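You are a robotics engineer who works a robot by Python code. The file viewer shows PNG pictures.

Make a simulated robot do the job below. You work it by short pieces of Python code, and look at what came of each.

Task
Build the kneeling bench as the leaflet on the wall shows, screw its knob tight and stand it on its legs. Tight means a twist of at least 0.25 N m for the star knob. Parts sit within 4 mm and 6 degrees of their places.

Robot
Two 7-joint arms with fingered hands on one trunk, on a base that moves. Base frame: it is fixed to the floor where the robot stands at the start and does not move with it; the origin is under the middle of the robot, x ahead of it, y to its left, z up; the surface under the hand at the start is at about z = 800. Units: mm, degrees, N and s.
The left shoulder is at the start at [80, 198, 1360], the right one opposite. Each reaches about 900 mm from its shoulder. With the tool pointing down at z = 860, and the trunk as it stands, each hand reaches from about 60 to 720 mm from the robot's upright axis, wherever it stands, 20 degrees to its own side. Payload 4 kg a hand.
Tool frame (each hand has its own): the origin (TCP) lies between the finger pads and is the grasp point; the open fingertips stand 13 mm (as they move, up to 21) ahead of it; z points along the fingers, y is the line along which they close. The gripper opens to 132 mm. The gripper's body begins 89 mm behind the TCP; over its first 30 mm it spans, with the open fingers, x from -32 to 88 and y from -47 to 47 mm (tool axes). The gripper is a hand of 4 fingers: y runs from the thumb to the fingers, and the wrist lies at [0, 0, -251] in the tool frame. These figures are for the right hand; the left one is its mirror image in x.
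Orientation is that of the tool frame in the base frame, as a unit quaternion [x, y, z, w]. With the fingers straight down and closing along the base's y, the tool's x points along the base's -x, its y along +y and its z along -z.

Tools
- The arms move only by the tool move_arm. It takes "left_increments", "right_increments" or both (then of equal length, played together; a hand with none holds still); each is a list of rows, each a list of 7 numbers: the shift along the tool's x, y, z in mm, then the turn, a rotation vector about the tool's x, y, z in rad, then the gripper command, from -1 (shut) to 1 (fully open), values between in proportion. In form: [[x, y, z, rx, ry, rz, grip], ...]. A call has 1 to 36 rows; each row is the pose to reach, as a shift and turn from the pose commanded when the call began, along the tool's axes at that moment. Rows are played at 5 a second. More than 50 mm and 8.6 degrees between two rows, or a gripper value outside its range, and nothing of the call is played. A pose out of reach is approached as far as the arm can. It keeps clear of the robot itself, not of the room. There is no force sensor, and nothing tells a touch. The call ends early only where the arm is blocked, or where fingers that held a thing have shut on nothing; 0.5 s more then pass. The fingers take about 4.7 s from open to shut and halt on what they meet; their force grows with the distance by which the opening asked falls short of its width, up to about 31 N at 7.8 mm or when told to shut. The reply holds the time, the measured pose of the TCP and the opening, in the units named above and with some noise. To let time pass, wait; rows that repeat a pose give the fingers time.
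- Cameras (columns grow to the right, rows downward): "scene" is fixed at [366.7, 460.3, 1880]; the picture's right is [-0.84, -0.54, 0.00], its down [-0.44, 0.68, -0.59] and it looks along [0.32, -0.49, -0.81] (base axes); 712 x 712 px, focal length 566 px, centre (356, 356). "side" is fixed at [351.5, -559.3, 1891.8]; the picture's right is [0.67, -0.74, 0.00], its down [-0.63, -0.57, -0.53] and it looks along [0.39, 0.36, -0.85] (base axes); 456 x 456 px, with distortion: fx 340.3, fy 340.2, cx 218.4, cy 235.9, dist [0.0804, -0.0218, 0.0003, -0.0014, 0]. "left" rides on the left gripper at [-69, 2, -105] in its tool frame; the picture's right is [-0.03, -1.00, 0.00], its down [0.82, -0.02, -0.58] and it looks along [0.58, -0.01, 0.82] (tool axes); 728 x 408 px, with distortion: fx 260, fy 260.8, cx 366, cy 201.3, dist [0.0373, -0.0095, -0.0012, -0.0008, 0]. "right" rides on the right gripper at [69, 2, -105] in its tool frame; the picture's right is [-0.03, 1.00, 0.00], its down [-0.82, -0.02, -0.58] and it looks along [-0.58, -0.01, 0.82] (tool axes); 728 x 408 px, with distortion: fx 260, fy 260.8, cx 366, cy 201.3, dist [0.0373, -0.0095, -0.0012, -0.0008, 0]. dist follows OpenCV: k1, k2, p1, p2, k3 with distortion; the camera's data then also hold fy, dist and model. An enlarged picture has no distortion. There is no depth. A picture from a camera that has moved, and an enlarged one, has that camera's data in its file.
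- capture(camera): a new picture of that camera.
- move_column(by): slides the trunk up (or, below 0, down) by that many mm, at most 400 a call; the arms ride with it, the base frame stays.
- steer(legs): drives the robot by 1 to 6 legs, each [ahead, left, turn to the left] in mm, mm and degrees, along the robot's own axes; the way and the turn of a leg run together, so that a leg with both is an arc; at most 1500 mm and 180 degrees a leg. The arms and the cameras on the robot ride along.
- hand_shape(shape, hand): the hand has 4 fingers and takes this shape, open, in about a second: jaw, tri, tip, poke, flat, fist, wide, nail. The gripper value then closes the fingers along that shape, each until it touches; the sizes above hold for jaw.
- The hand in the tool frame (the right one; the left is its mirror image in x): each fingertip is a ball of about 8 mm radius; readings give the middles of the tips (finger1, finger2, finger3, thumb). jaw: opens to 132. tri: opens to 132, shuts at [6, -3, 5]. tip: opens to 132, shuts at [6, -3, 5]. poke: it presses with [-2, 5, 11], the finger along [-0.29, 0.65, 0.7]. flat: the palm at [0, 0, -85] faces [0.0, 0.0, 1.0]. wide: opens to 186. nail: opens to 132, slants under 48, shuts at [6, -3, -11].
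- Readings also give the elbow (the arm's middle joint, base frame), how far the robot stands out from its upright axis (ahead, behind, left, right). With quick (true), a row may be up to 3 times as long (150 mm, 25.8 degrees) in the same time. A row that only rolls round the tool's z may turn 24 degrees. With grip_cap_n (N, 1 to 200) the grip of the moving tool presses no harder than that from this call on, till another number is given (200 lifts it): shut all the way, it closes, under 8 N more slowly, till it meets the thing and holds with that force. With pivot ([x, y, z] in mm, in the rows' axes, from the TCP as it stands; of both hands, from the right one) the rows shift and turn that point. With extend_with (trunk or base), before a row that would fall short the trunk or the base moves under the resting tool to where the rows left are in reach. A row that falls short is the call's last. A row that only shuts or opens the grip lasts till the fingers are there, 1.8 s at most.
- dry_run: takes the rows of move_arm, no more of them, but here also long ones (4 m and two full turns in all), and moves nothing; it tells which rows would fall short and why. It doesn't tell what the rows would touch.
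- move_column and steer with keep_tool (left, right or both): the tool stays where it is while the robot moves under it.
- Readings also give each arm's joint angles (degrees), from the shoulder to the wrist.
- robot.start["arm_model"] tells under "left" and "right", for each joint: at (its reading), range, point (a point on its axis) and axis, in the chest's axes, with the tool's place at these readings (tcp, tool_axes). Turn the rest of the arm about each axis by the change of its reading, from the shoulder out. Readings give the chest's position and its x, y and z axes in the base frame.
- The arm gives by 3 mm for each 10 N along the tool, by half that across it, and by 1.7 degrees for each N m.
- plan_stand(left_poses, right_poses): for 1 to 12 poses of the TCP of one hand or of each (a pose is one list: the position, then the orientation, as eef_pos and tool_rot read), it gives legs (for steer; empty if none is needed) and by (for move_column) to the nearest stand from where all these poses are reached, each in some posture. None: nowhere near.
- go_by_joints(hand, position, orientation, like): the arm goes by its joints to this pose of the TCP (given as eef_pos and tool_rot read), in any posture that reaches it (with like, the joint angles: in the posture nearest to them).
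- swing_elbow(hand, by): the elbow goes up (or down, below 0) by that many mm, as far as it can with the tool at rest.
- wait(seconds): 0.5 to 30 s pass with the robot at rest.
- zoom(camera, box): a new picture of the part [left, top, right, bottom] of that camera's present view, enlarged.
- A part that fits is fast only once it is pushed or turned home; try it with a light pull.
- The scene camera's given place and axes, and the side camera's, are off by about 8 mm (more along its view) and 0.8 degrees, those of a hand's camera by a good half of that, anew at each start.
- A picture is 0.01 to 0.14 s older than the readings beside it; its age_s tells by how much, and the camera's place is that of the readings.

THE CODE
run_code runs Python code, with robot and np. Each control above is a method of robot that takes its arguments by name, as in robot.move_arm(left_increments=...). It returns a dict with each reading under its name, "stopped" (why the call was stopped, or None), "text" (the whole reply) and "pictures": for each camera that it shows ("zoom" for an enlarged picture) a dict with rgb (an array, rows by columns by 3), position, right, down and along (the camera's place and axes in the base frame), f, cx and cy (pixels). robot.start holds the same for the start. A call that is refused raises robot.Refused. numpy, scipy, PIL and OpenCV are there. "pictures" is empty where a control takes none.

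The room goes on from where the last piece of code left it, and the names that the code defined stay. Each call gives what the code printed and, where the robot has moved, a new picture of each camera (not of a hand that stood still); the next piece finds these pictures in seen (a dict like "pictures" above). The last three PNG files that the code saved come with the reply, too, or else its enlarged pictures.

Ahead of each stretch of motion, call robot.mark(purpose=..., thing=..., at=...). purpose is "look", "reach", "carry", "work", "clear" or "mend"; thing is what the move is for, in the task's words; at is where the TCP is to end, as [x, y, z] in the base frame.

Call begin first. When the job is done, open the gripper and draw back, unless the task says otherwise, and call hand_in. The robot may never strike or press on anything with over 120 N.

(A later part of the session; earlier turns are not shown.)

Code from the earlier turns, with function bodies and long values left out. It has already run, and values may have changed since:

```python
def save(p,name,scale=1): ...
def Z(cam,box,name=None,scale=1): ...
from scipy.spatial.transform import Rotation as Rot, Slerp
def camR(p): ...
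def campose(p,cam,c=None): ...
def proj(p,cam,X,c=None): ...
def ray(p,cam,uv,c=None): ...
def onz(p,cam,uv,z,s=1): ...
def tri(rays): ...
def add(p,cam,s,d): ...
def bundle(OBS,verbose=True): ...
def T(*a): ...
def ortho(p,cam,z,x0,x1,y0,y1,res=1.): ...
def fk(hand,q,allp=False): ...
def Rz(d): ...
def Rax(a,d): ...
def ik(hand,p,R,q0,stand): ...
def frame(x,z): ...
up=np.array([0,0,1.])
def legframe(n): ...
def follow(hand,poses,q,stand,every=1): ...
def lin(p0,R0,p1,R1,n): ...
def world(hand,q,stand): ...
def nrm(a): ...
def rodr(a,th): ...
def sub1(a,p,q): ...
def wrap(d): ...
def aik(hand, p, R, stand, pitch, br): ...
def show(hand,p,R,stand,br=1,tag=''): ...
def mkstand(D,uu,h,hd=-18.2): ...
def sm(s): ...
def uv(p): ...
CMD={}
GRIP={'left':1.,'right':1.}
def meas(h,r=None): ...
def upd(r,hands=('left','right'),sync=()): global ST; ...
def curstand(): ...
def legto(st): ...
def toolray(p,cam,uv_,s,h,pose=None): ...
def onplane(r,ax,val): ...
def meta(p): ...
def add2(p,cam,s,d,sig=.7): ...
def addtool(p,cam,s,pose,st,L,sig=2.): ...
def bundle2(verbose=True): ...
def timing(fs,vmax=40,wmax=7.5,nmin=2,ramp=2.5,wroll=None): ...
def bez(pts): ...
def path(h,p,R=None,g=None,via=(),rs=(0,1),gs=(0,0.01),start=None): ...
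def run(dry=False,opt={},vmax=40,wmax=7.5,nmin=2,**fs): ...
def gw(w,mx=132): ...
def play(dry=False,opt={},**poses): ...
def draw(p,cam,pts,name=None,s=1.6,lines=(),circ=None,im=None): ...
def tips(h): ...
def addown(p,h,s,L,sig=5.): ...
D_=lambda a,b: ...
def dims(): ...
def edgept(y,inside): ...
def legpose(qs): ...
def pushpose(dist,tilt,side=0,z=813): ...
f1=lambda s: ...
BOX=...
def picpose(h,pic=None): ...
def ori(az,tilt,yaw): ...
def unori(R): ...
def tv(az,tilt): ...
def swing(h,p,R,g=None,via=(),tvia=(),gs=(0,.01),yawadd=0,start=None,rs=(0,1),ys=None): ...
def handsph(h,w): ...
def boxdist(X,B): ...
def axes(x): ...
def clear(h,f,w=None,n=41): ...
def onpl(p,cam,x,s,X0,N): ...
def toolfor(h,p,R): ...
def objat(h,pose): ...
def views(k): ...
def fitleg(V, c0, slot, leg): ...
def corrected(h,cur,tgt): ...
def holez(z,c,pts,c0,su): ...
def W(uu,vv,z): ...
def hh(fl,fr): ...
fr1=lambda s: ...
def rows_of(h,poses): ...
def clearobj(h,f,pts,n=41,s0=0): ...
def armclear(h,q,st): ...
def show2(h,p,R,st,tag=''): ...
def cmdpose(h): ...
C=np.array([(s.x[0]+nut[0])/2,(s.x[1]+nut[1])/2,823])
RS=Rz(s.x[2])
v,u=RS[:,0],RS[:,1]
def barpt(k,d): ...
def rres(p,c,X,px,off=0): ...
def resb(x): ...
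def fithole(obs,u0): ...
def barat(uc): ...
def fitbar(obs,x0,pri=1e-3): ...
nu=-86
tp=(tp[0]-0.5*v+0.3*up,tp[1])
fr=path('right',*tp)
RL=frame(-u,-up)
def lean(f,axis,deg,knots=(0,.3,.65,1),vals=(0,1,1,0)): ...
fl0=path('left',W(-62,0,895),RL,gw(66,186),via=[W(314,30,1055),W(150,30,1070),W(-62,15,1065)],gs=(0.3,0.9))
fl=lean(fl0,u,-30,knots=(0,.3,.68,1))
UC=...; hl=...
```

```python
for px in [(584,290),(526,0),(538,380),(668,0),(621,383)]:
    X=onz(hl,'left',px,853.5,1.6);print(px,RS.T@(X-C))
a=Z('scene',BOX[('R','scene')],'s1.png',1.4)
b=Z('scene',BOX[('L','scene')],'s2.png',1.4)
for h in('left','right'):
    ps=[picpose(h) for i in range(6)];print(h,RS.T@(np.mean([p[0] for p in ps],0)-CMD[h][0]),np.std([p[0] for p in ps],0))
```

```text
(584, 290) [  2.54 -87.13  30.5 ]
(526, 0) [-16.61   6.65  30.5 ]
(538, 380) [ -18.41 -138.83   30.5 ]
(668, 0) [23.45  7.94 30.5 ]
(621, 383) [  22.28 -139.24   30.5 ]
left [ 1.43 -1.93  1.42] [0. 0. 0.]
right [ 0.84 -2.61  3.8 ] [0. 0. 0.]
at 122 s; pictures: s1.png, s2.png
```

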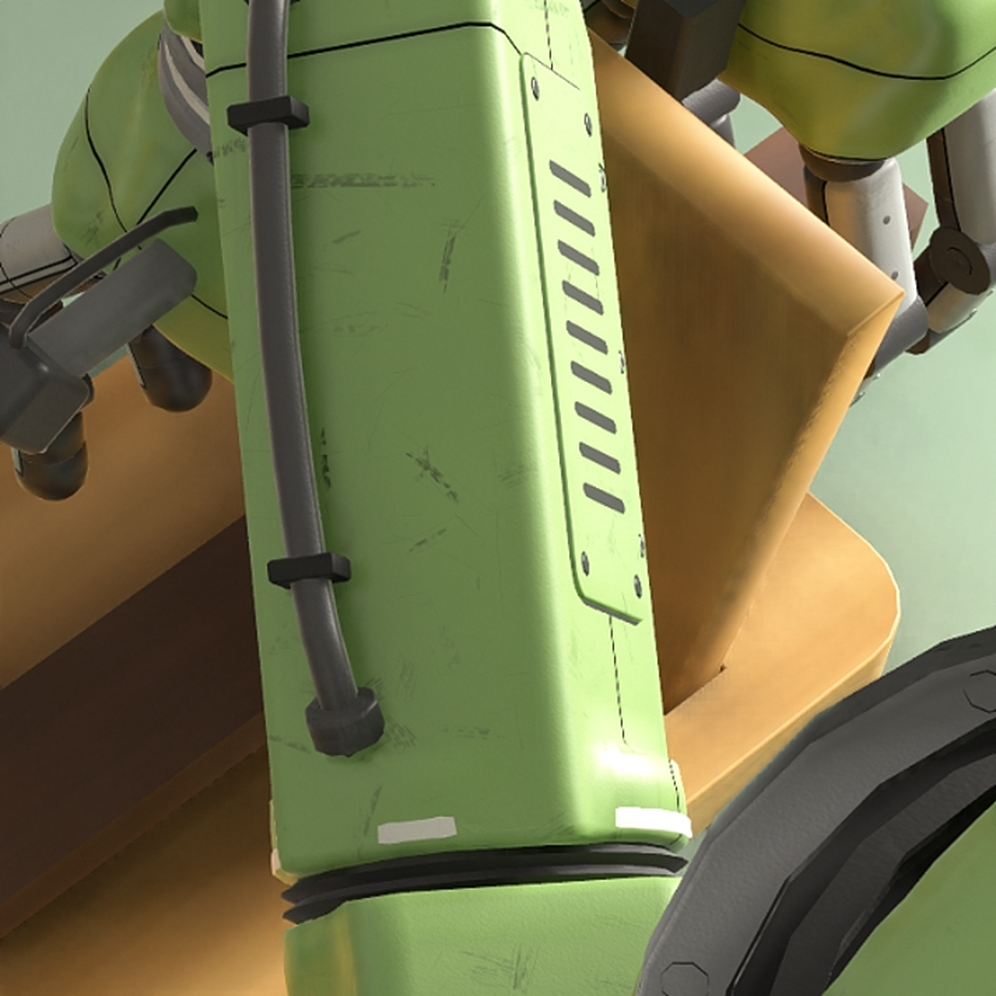

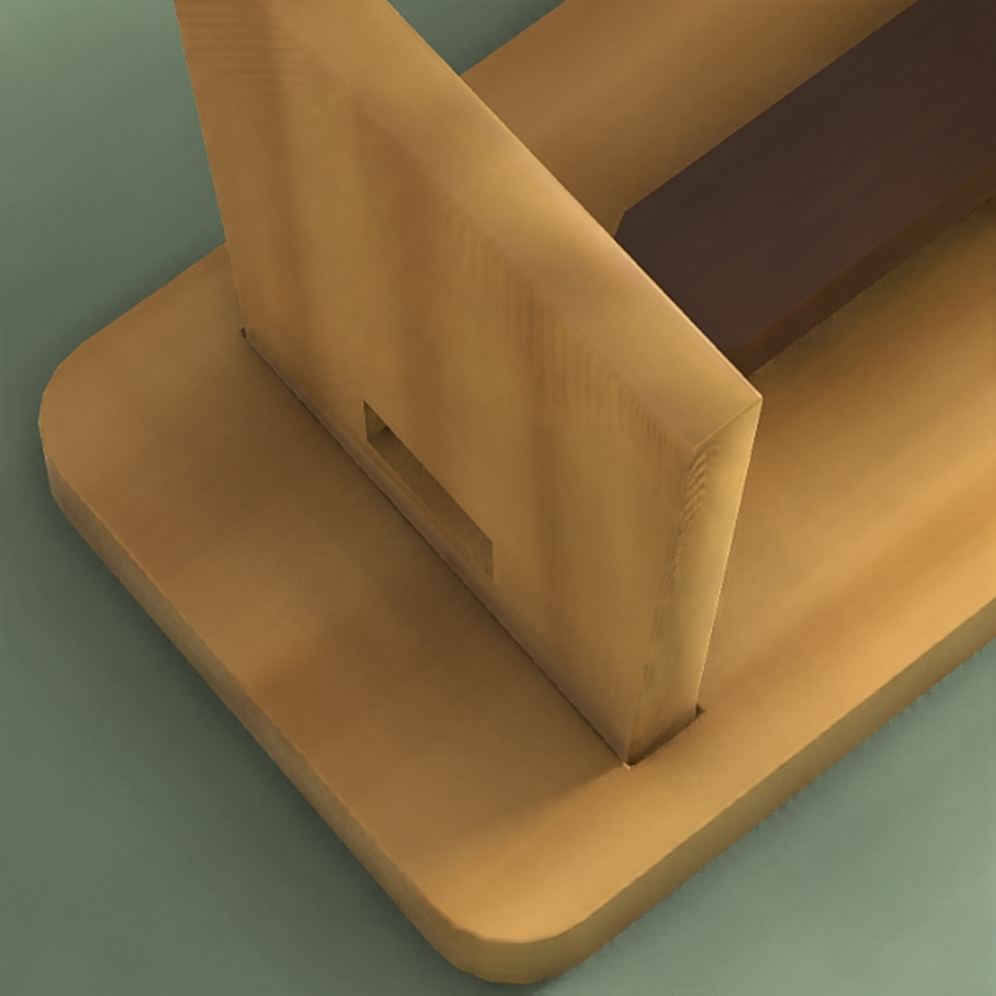

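```python
pg=W(-62,0.6,850);RLg=Rz(-0.15)@RL
robot.mark(purpose='reach',thing='bar',at=[float(x) for x in pg])
f=path('left',pg,RLg,gw(56,186),gs=(0,1))
S=timing([f],14,5,2)
r=play(left=[f(s) for s in S]+[(pg,RLg,-1.0)])
hl=robot.capture(camera='left')['pictures']['left'];save(hl,'s3.png',1.6)
b=Z('scene',BOX[('L','scene')],'s2.png',1.4)
```

```text
t 126.1 stopped None base [222.0, -1.8, -18.2] chest [224.2, -2.0, 1315.1]
left [ 619.3 -182.1  849.8] err [ 0.9 -2.5 -0.2] [0.19 0.14 0.07] w 35.0 q [-34.7, -1.0, 39.2, 70.8, 125.7, 140.4, -18.9] 
  tips [[-17.7, 25.2, 5.1], [17.9, 25.0, 5.1], [18.1, -24.6, 4.3], [-17.7, -24.4, 3.8]]
>> left joints allow a turn about the tool's z of: [160.0, -200.0]
at 126 s; pictures: scene, left, side, s3.png, s2.png
```

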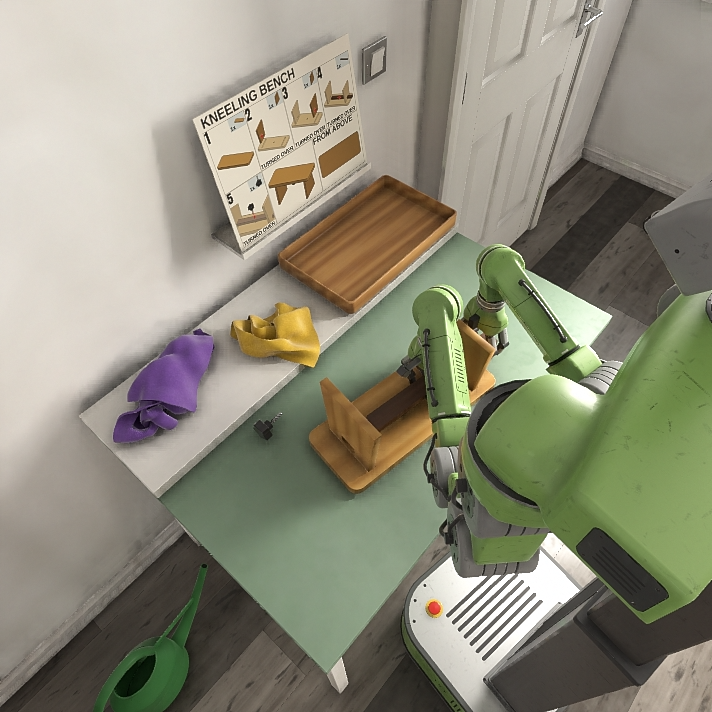

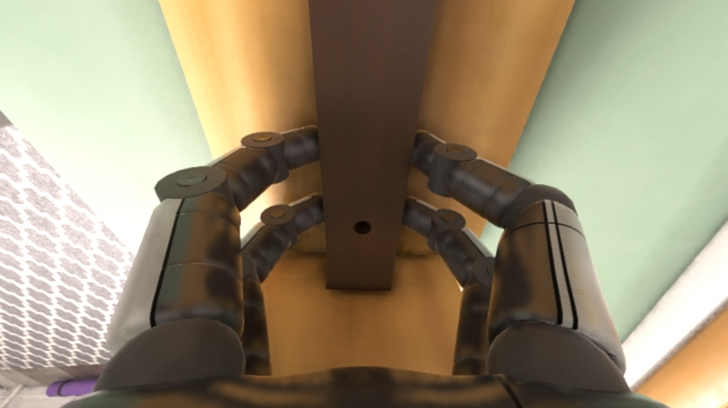

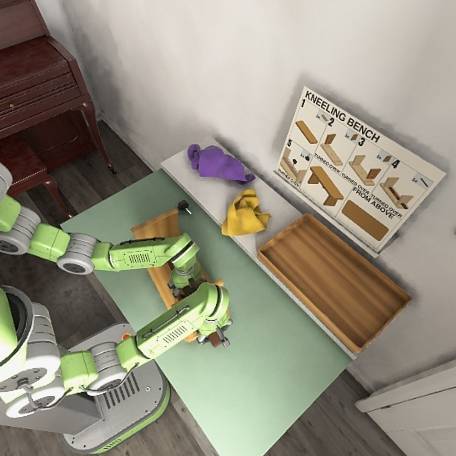

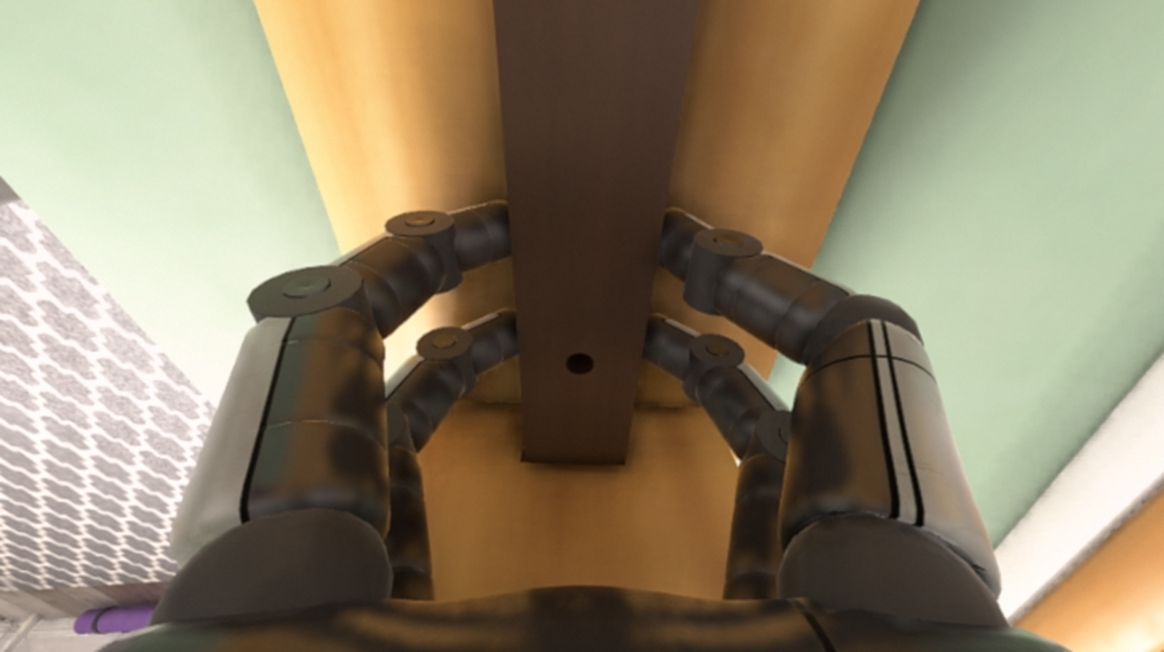

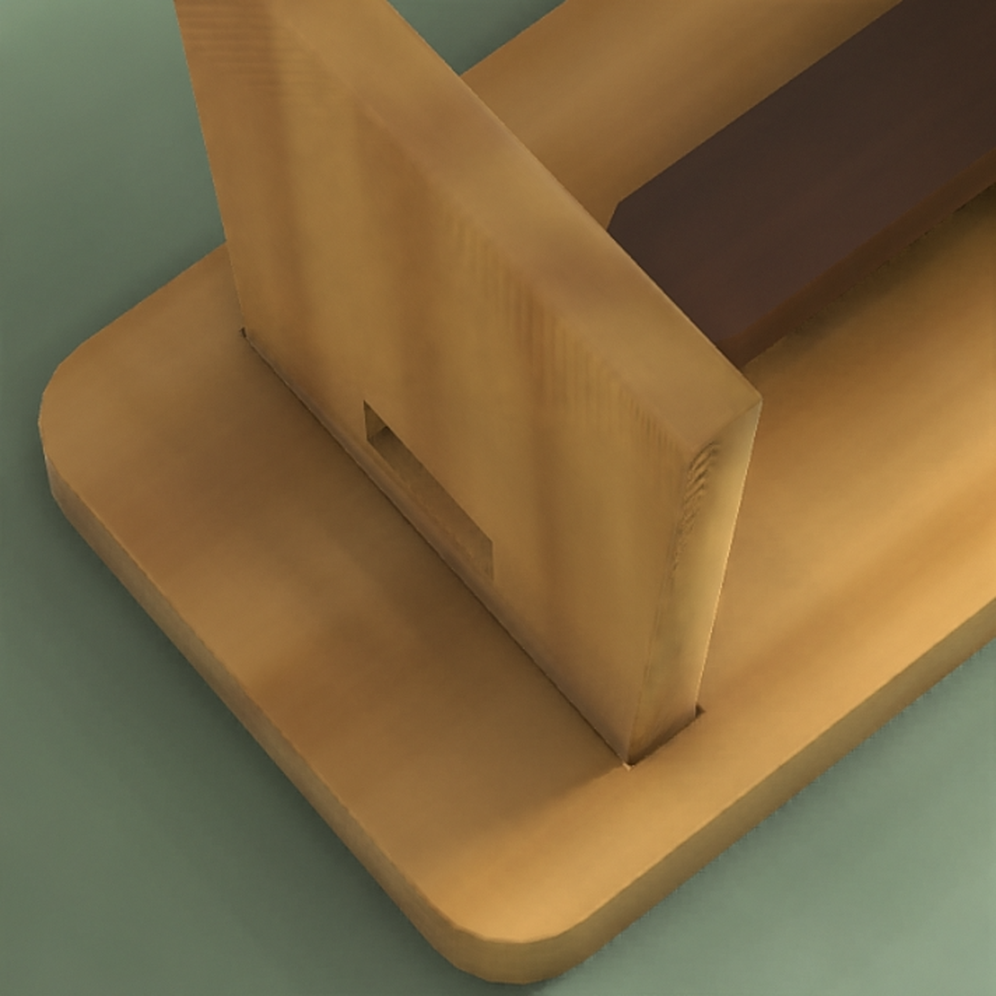

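```python
p0,R0=CMD['right'];pe=W(-325,0,868);RR=frame(-u,-up)
robot.mark(purpose='clear',thing='bar',at=[float(x) for x in pe])
g=gw(60);GRIP['right']=g
f=path('right',pe,RR,g);S=timing([f],25,5,2)
r=play(right=[(p0,R0,g)]+[f(s) for s in S])
hl=robot.capture(camera='left')['pictures']['left'];save(hl,'s3.png',1.6)
b=Z('scene',BOX[('L','scene')],'s1.png',1.4)
c=Z('side',[140,230,240,330],'s2.png',2.2)
```

```text
t 129.1 stopped None base [222.0, -1.8, -18.2] chest [223.3, -3.2, 1317.9]
right [ 539.9 -432.5  868.8] err [ 1.51 -2.36  0.8 ] [ 0.28  0.2  -0.08] w 59.7 q [17.8, -13.5, 45.1, 82.3, 63.2, -151.4, -135.2] 
  tips [[17.6, 38.0, 5.0], [-17.8, 37.5, 4.6], [-17.6, -38.4, 5.7], [17.8, -37.3, 4.8]]
>> right joints allow a turn about the tool's z of: [330.0, -40.0]
at 129 s; pictures: scene, right, side, s3.png, s1.png, s2.png
```

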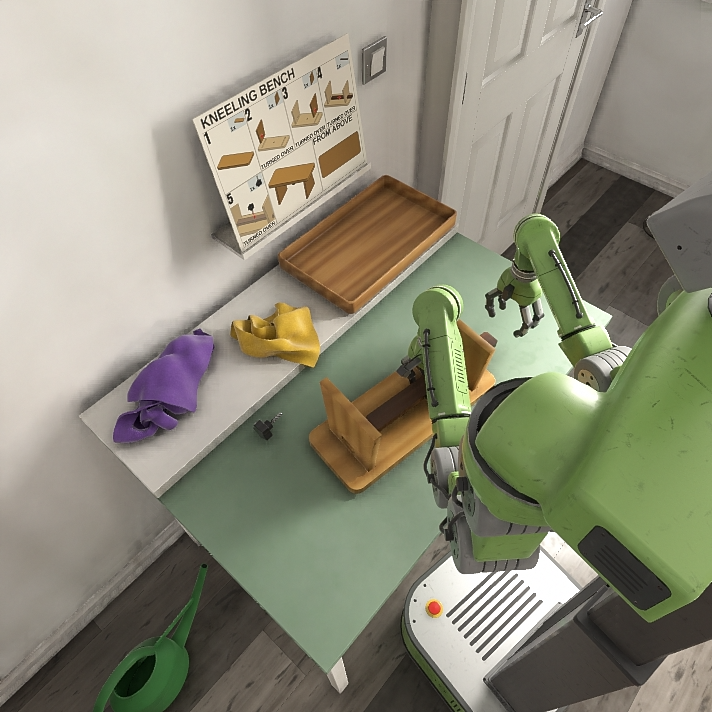

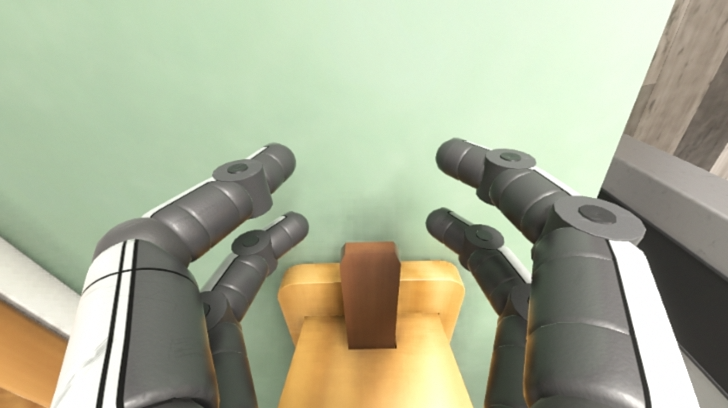

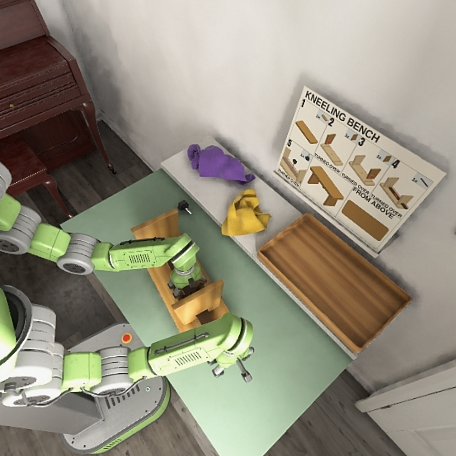

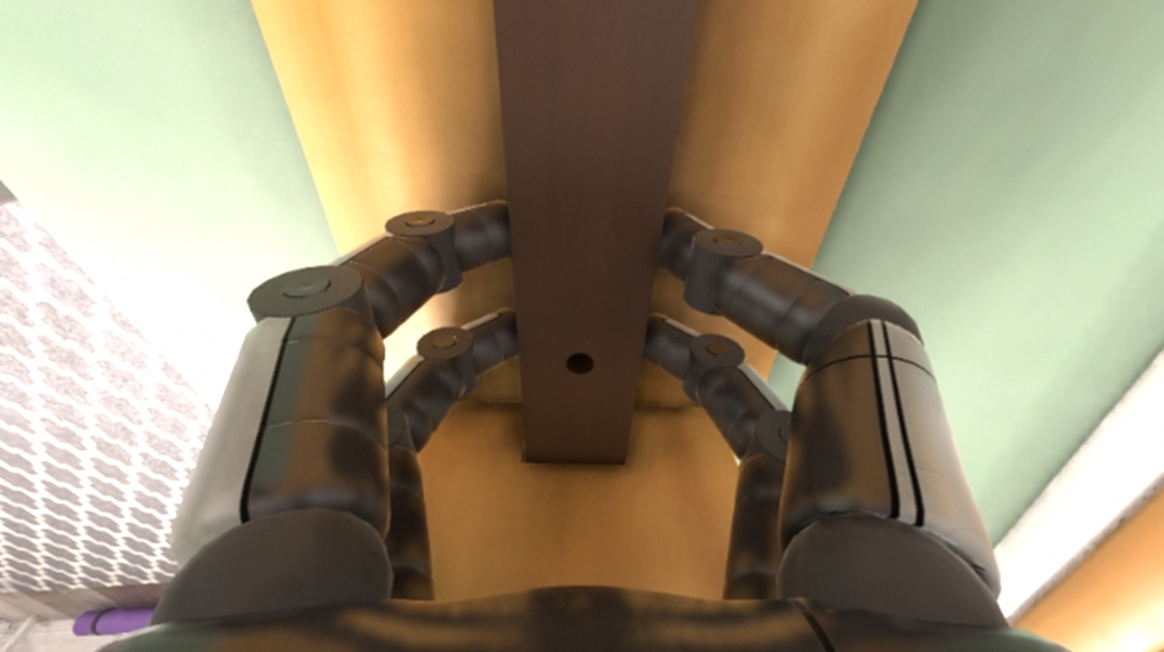

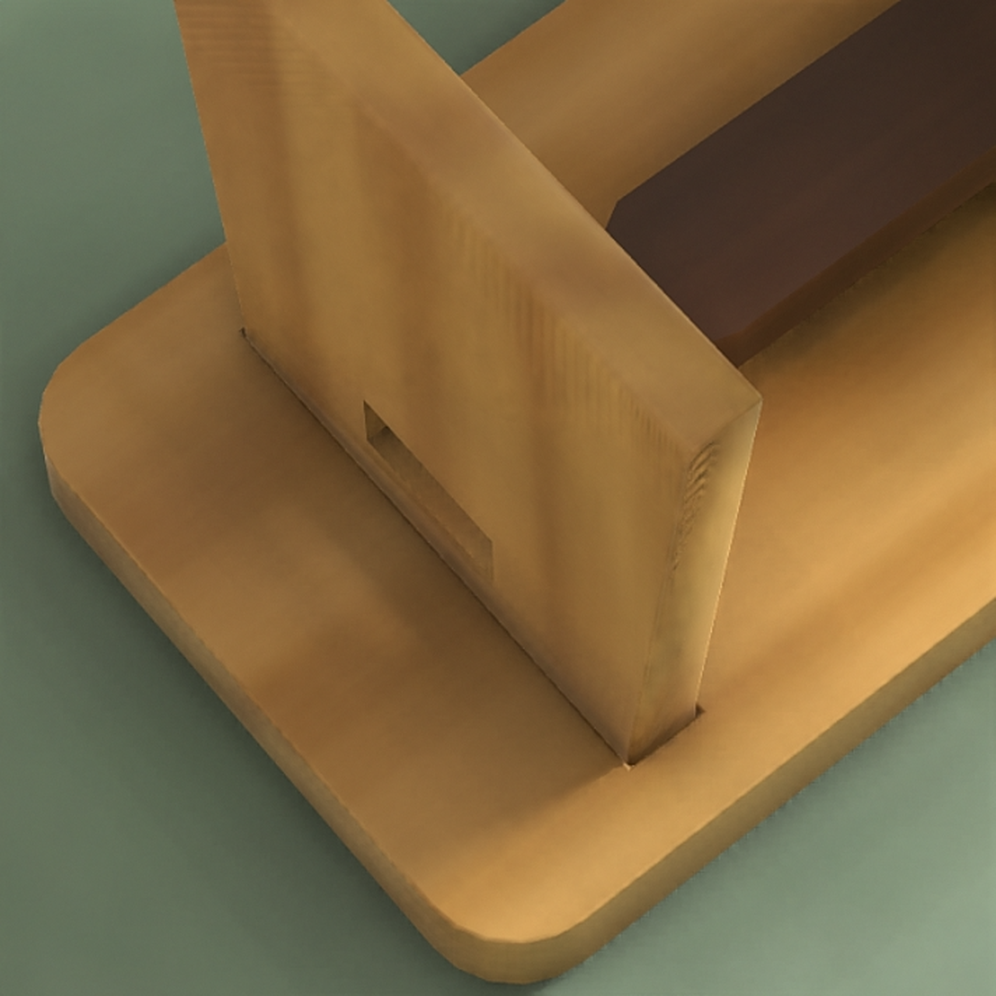

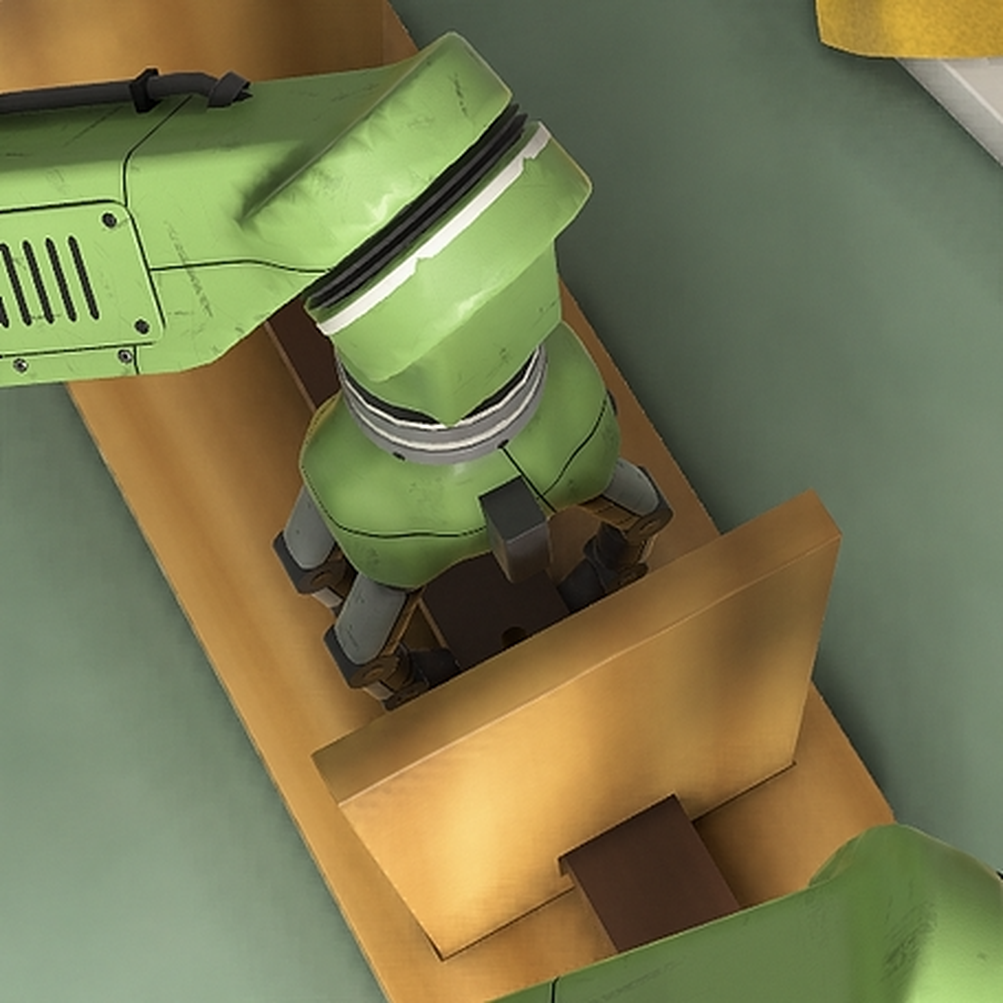

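```python
for px in [(580,363),(493,0),(527,462),(701,0),(625,464)]:
    X=onz(hl,'left',px,853.3,1.6);print(px,RS.T@(X-C))
for px in [(250,0),(335,255),(918,0),(811,268)]:
    X=onz(hl,'left',px,823,1.6);print('seat',px,RS.T@(X-C))
for zz in (849,851,853.3,855):
    print(zz,[RS.T@(onz(b,'scene',px,zz,1.4)-C) for px in [(618,201),(741,334)]])
print('hole outer face',[RS.T@(onpl(b,'scene',px,1.4,W(159,0,845),u)-C) for px in [(364,400),(491,542),(494,582),(368,440)]])
hr=Z('right',[250,200,490,400],'s3.png',1.6)
```

```text
(580, 363) [  3.56 -87.91  30.3 ]
(493, 0) [-16.11   6.35  30.3 ]
(527, 462) [ -16.61 -141.38   30.3 ]
(701, 0) [25.27  7.72 30.3 ]
(625, 464) [  23.28 -141.1    30.3 ]
seat (250, 0) [-83.35   4.3    0.  ]
seat (335, 255) [-84.9  -66.71   0.  ]
seat (918, 0) [86.47 10.05  0.  ]
seat (811, 268) [ 86.34 -65.61   0.  ]
849 [array([26.37, 86.08, 26.  ]), array([-14.53,  86.76,  26.  ])]
851 [array([25.5, 86.8, 28. ]), array([-15.33,  87.49,  28.  ])]
853.3 [array([24.48, 87.64, 30.3 ]), array([-16.25,  88.32,  30.3 ])]
855 [array([23.74, 88.26, 32.  ]), array([-16.93,  88.94,  32.  ])]
hole outer face [array([ 20.81, 159.  ,  33.02]), array([-20.7, 159. ,  32.3]), array([-21.06, 159.  ,  14.56]), array([ 20.58, 159.  ,  15.55])]
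at 129 s; pictures: s3.png
```

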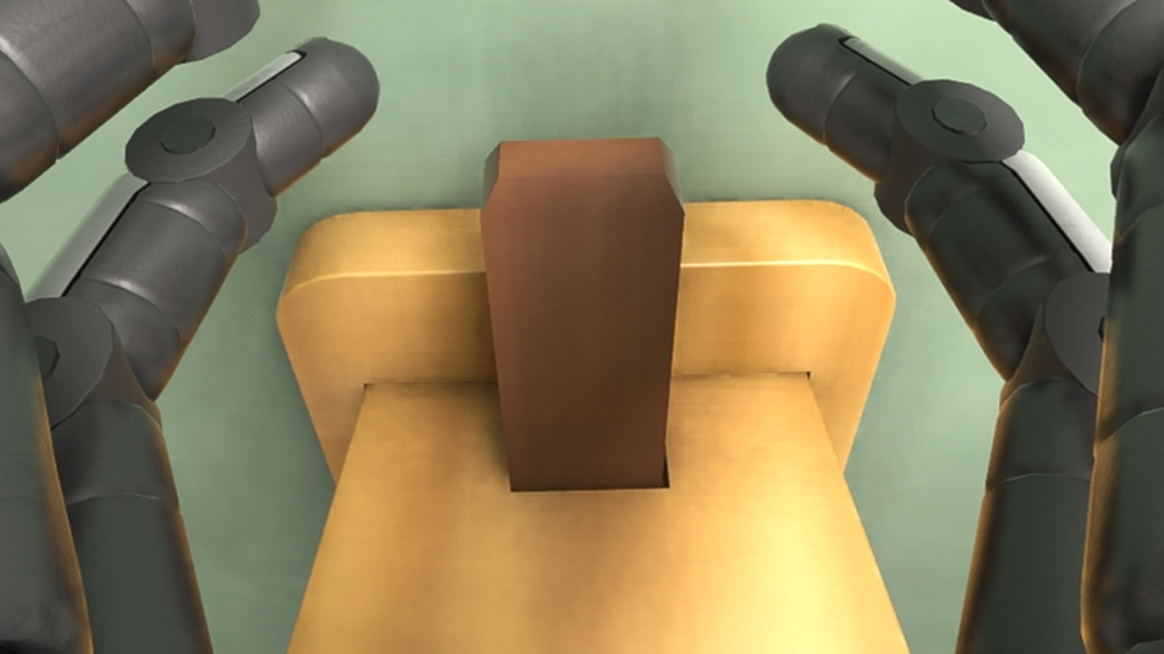

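```python
pp=picpose('left');print(RS.T@(pp[0]-CMD['left'][0]),np.degrees(Rot.from_matrix(pp[1]@CMD['left'][1].T).as_rotvec()))
cur=(W(-87.5,1.1,846),Rz(-0.7)@RS);tgt=(W(-46,-0.1,845),Rz(-0.15)@RS)
tp=corrected('left',cur,tgt)
robot.mark(purpose='work',thing='bar',at=[float(x) for x in tp[0]+46*u])
r=run(vmax=8,left=path('left',*tp))
hl=robot.capture(camera='left')['pictures']['left'];save(hl,'s3.png',1.6)
b=Z('scene',BOX[('L','scene')],'s1.png',1.4)
hr=Z('right',[250,200,490,400],'s2.png',1.6)
```

```text
[ 2.63 -0.62  2.1 ] [0.12 0.11 0.2 ]
t 131.0 stopped None base [222.1, -1.8, -18.2] chest [223.5, -3.0, 1317.9]
left [ 631.9 -141.8  847. ] err [ 2.34 -2.19 -2.  ] [0.12 0.23 0.19] w 35.0 q [-30.0, -5.5, 39.0, 76.2, 124.9, 141.6, -24.0] 
  tips [[-17.7, 25.2, 5.1], [17.9, 25.0, 5.1], [18.1, -24.6, 4.3], [-17.7, -24.4, 3.8]]
>> left joints allow a turn about the tool's z of: [160.0, -210.0]
at 131 s; pictures: scene, left, side, s3.png, s1.png, s2.png
```

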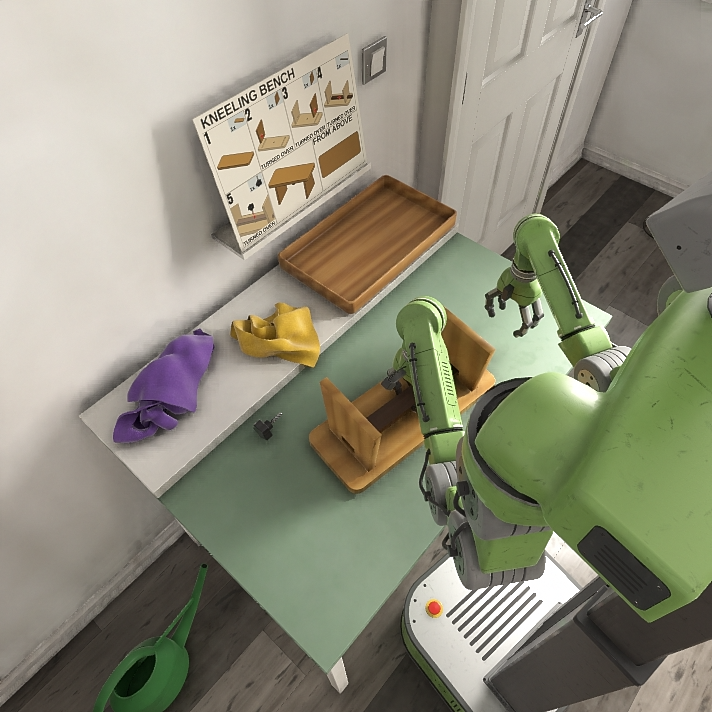

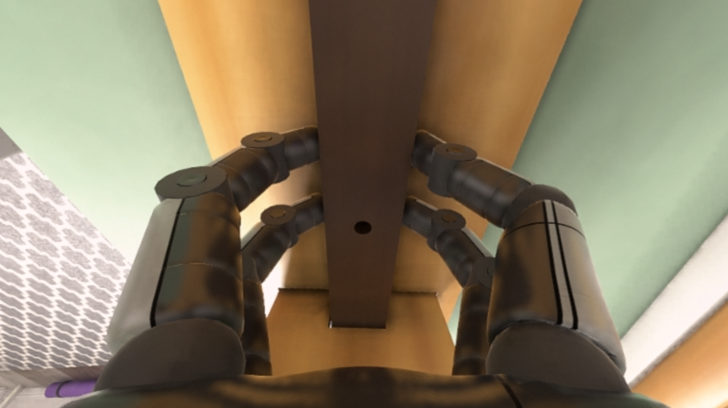

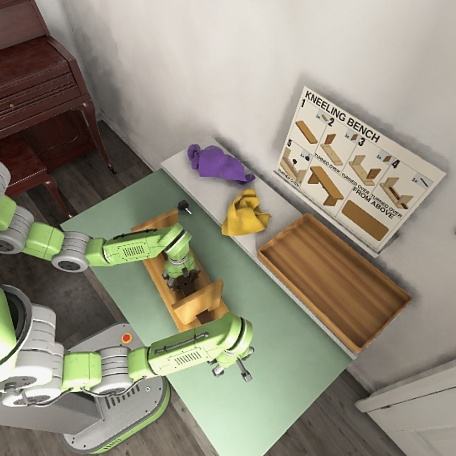

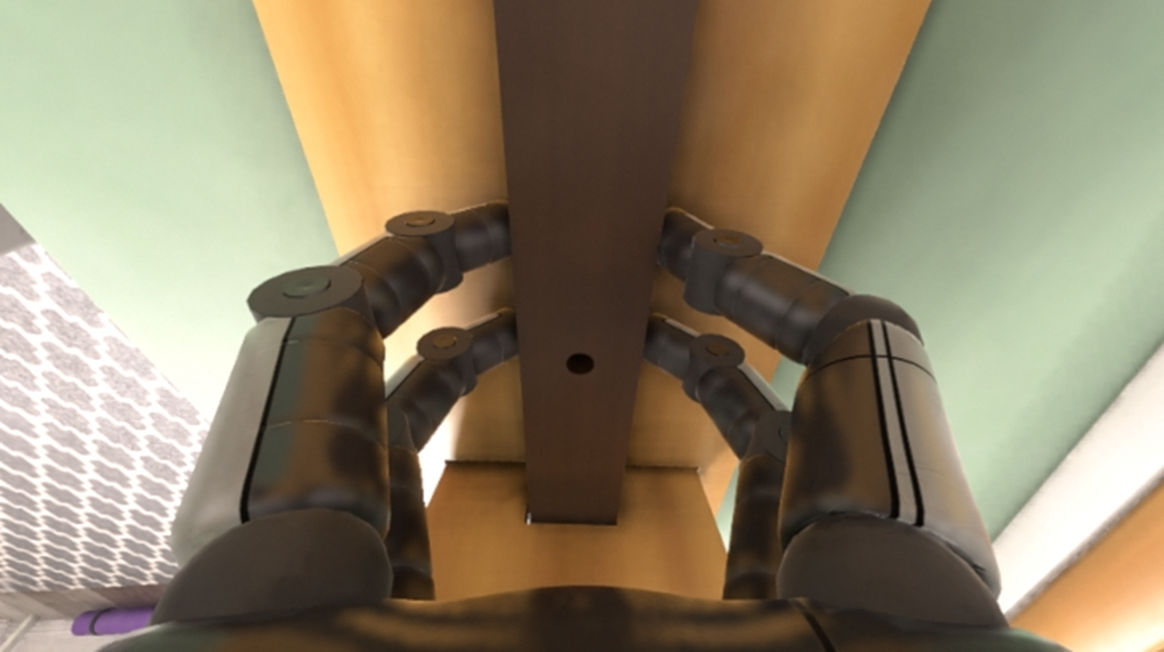

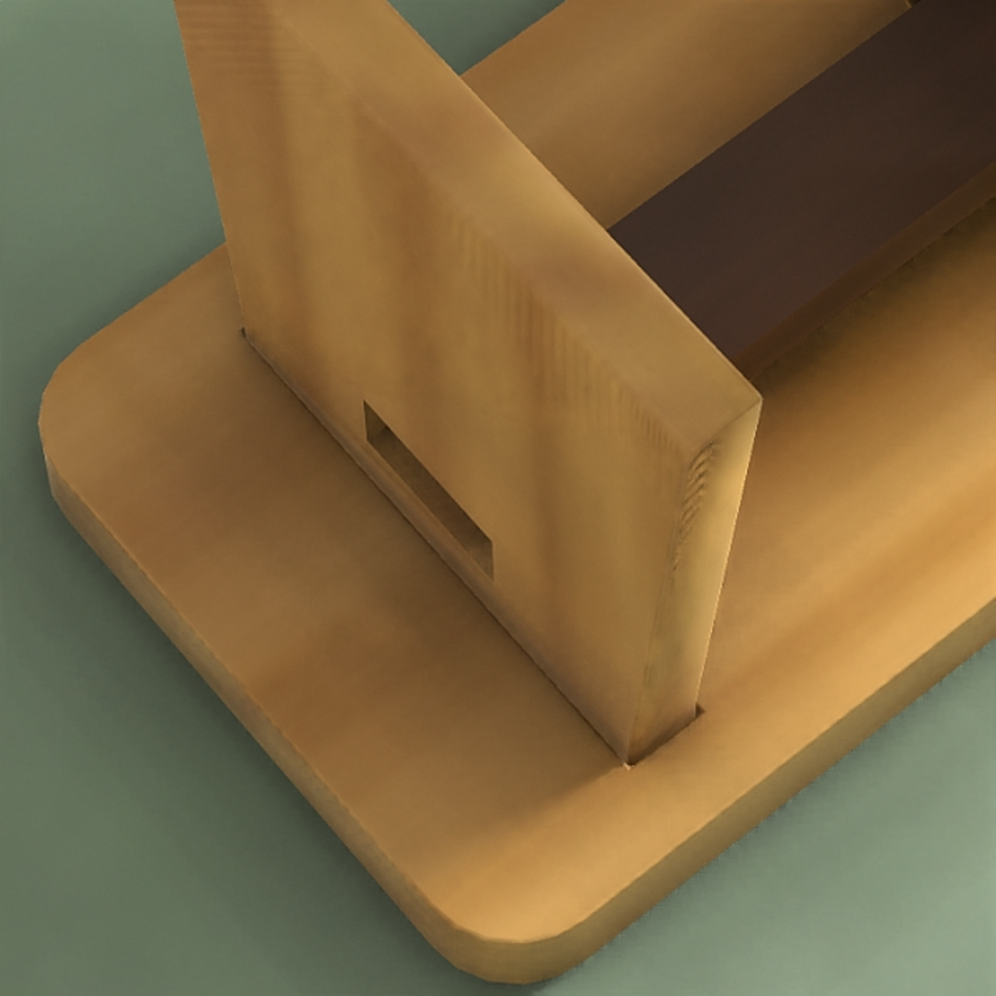

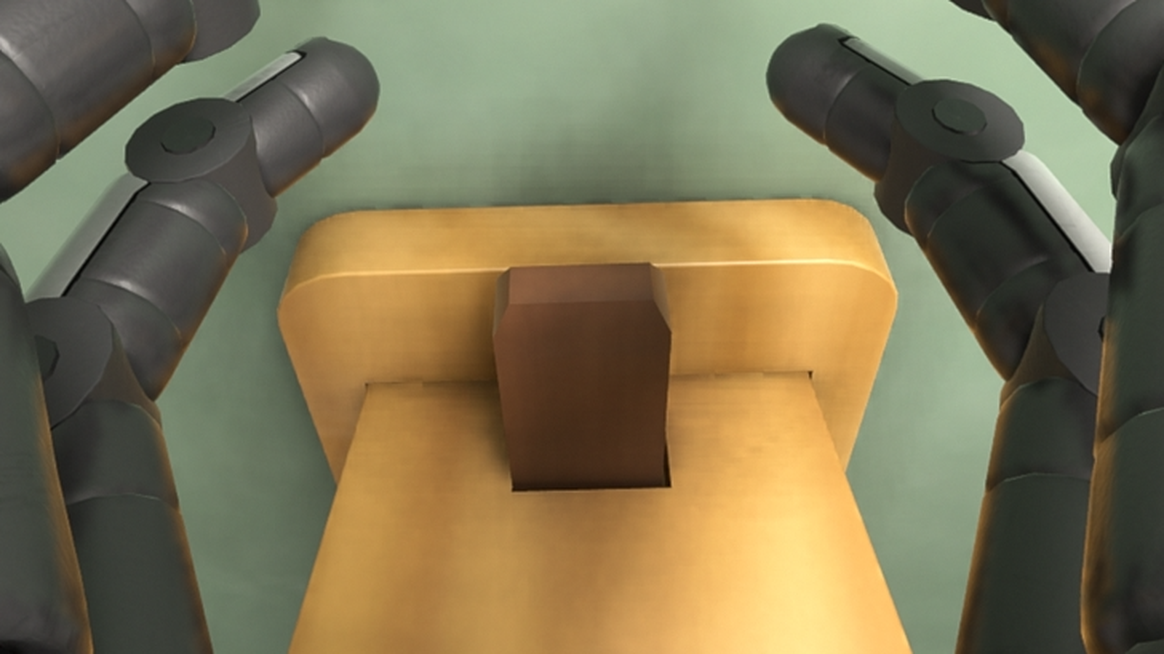

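```python
print([RS.T@(onz(b,'scene',px,853.3,1.4)-C) for px in [(609,231),(915,0),(731,361),(996,160)]])
for px in [(580,363),(493,0),(530,521),(699,0),(616,523)]:
    X=onz(hl,'left',px,853.3,1.6);print(px,RS.T@(X-C))
for px in [(253,0),(338,257),(933,0),(819,274),(446,461),(699,468)]:
    X=onz(hl,'left',px,823,1.6);print('seat',px,RS.T@(X-C))
pp=picpose('left');print(RS.T@(pp[0]-CMD['left'][0]),np.degrees(Rot.from_matrix(pp[1]@CMD['left'][1].T).as_rotvec()))
```

```text
[array([20.14, 93.74, 30.3 ]), array([21.5 ,  6.36, 30.3 ]), array([-19.72,  94.03,  30.3 ]), array([-19.29,  19.68,  30.3 ])]
(580, 363) [  1.77 -44.05  30.3 ]
(493, 0) [-17.99  46.71  30.3 ]
(530, 521) [ -17.45 -138.19   30.3 ]
(699, 0) [21.47 48.36 30.3 ]
(616, 523) [  21.26 -137.73   30.3 ]
seat (253, 0) [-82.9   44.15   0.  ]
seat (338, 257) [-83.82 -25.79   0.  ]
seat (933, 0) [84.9  51.25  0.  ]
seat (819, 274) [ 85.51 -24.53   0.  ]
seat (446, 461) [ -63.55 -138.72    0.  ]
seat (699, 468) [  65.44 -137.76    0.  ]
[ 2.1  -1.49 -0.67] [0.05 0.28 0.16]
at 131 s; pictures: none, as the robot has not moved
```

```python
p0,R0=CMD['left']
r=run(vmax=5,left=path('left',p0+26*u+0.7*up-0.2*v))
b=Z('scene',BOX[('L','scene')],'s1.png',1.4)
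hr=Z('right',[250,200,490,400],'s2.png',1.6)
```

```text
t 133.0 stopped None base [222.0, -1.8, -18.2] chest [223.5, -2.9, 1317.9]
left [ 637.9 -116.   848.2] err [ 0.68 -1.24 -1.5 ] [0.12 0.23 0.19] w 35.0 q [-26.8, -8.9, 40.9, 78.0, 124.2, 142.5, -27.8] 
  tips [[-17.7, 25.2, 5.1], [17.9, 25.0, 5.1], [18.1, -24.6, 4.3], [-17.7, -24.4, 3.8]]
>> left joints allow a turn about the tool's z of: [160.0, -210.0]
at 133 s; pictures: scene, left, side, s1.png, s2.png
```

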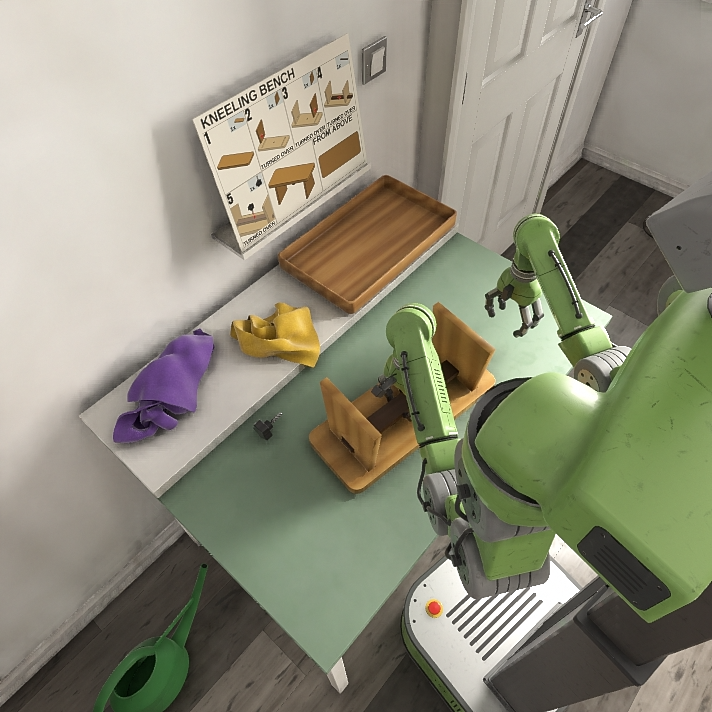

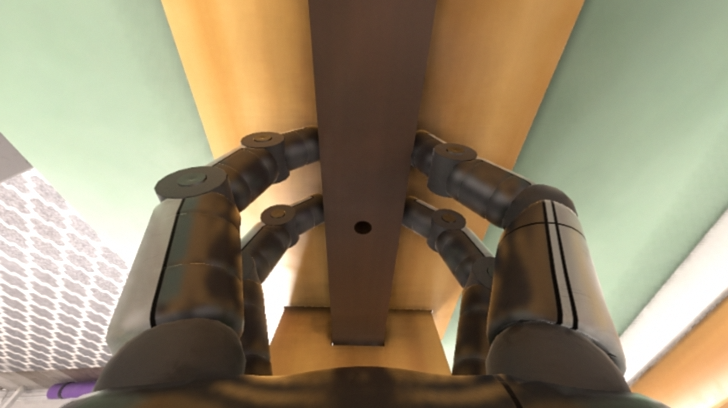

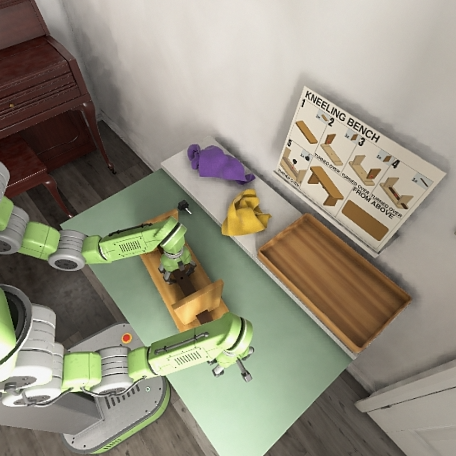

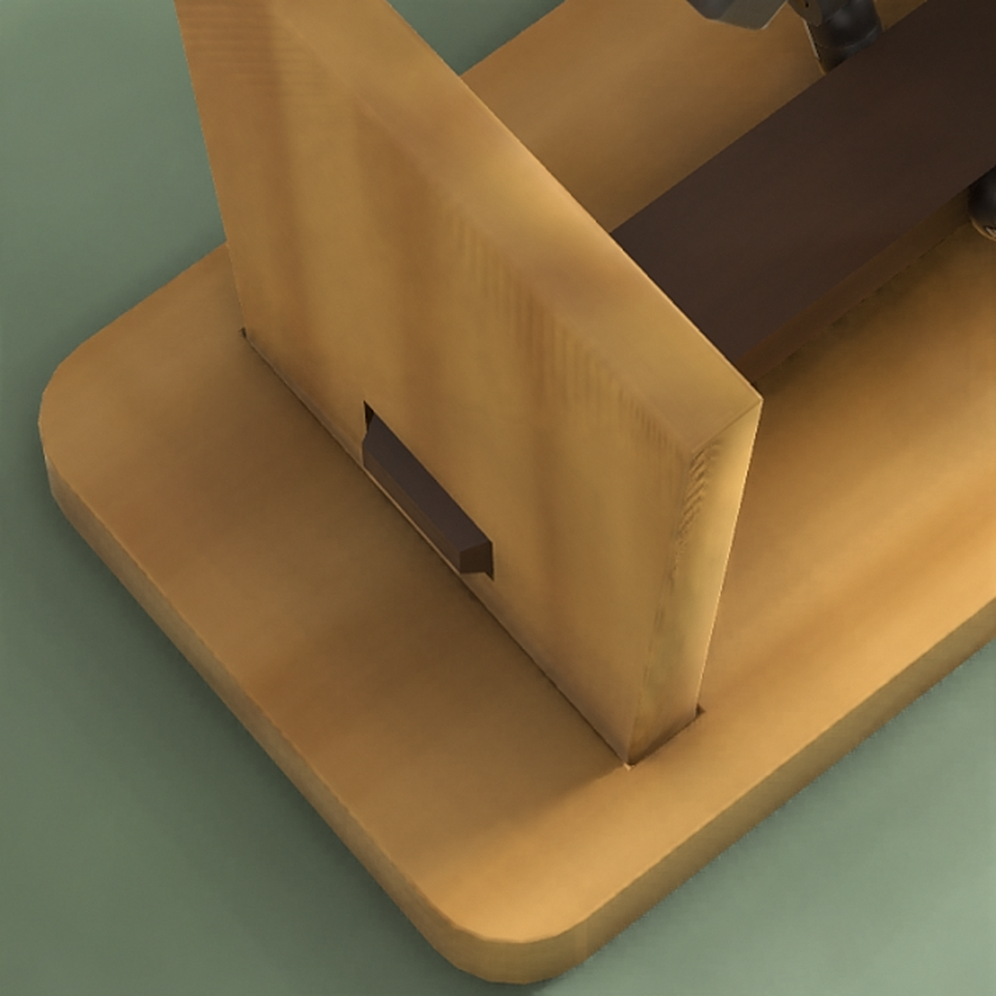

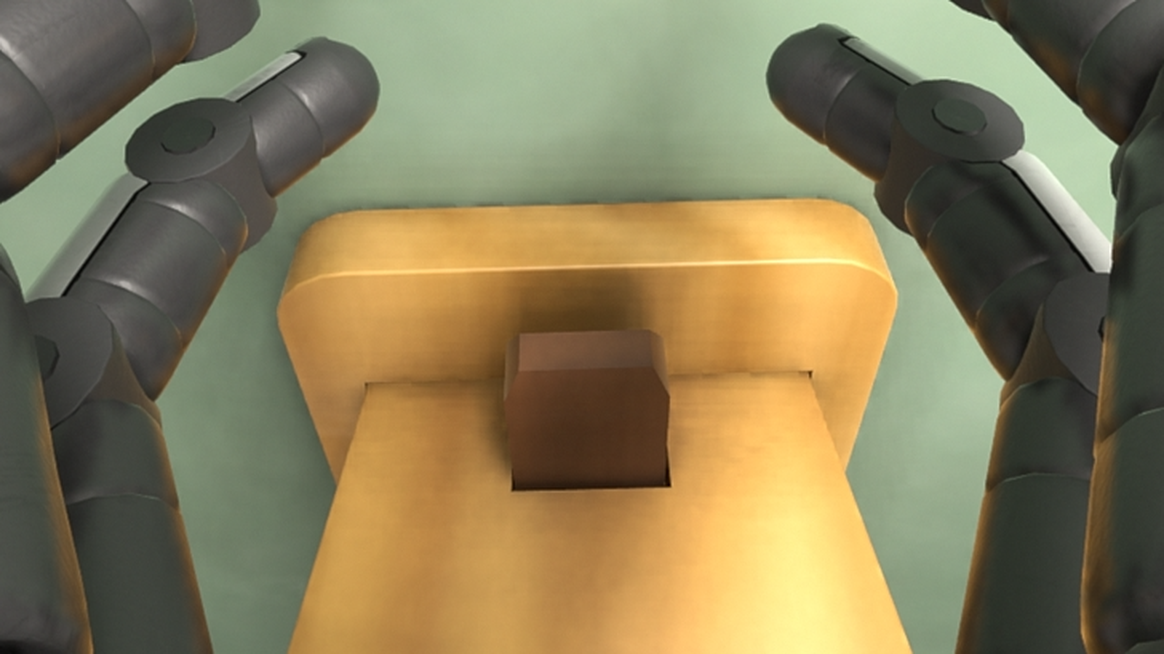

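```python
print([RS.T@(onz(b,'scene',px,823+32.6-0.8-3.1,1.4)-C) for px in [(461,550),(363,440)]])
c=Z('side',[155,255,225,325],'s2.png',2.2)
print(RS.T@(onpl(hr,'right',(591,490),1.6,W(-158.8,0,0),u)-C))
for zz in (26,27,28): print([RS.T@(onz(hr,'right',px,823+zz,1.6)-C) for px in [(518,371),(654,367)]])
```

```text
[array([-16.75, 163.76,  28.7 ]), array([ 15.59, 163.61,  28.7 ])]
[   0.53 -158.8    33.22]
[array([  17.17, -201.76,   26.  ]), array([ -15.21, -202.04,   26.  ])]
[array([  17.04, -203.36,   27.  ]), array([ -15.07, -203.64,   27.  ])]
[array([  16.9 , -204.96,   28.  ]), array([ -14.93, -205.24,   28.  ])]
at 133 s; pictures: s2.png
```

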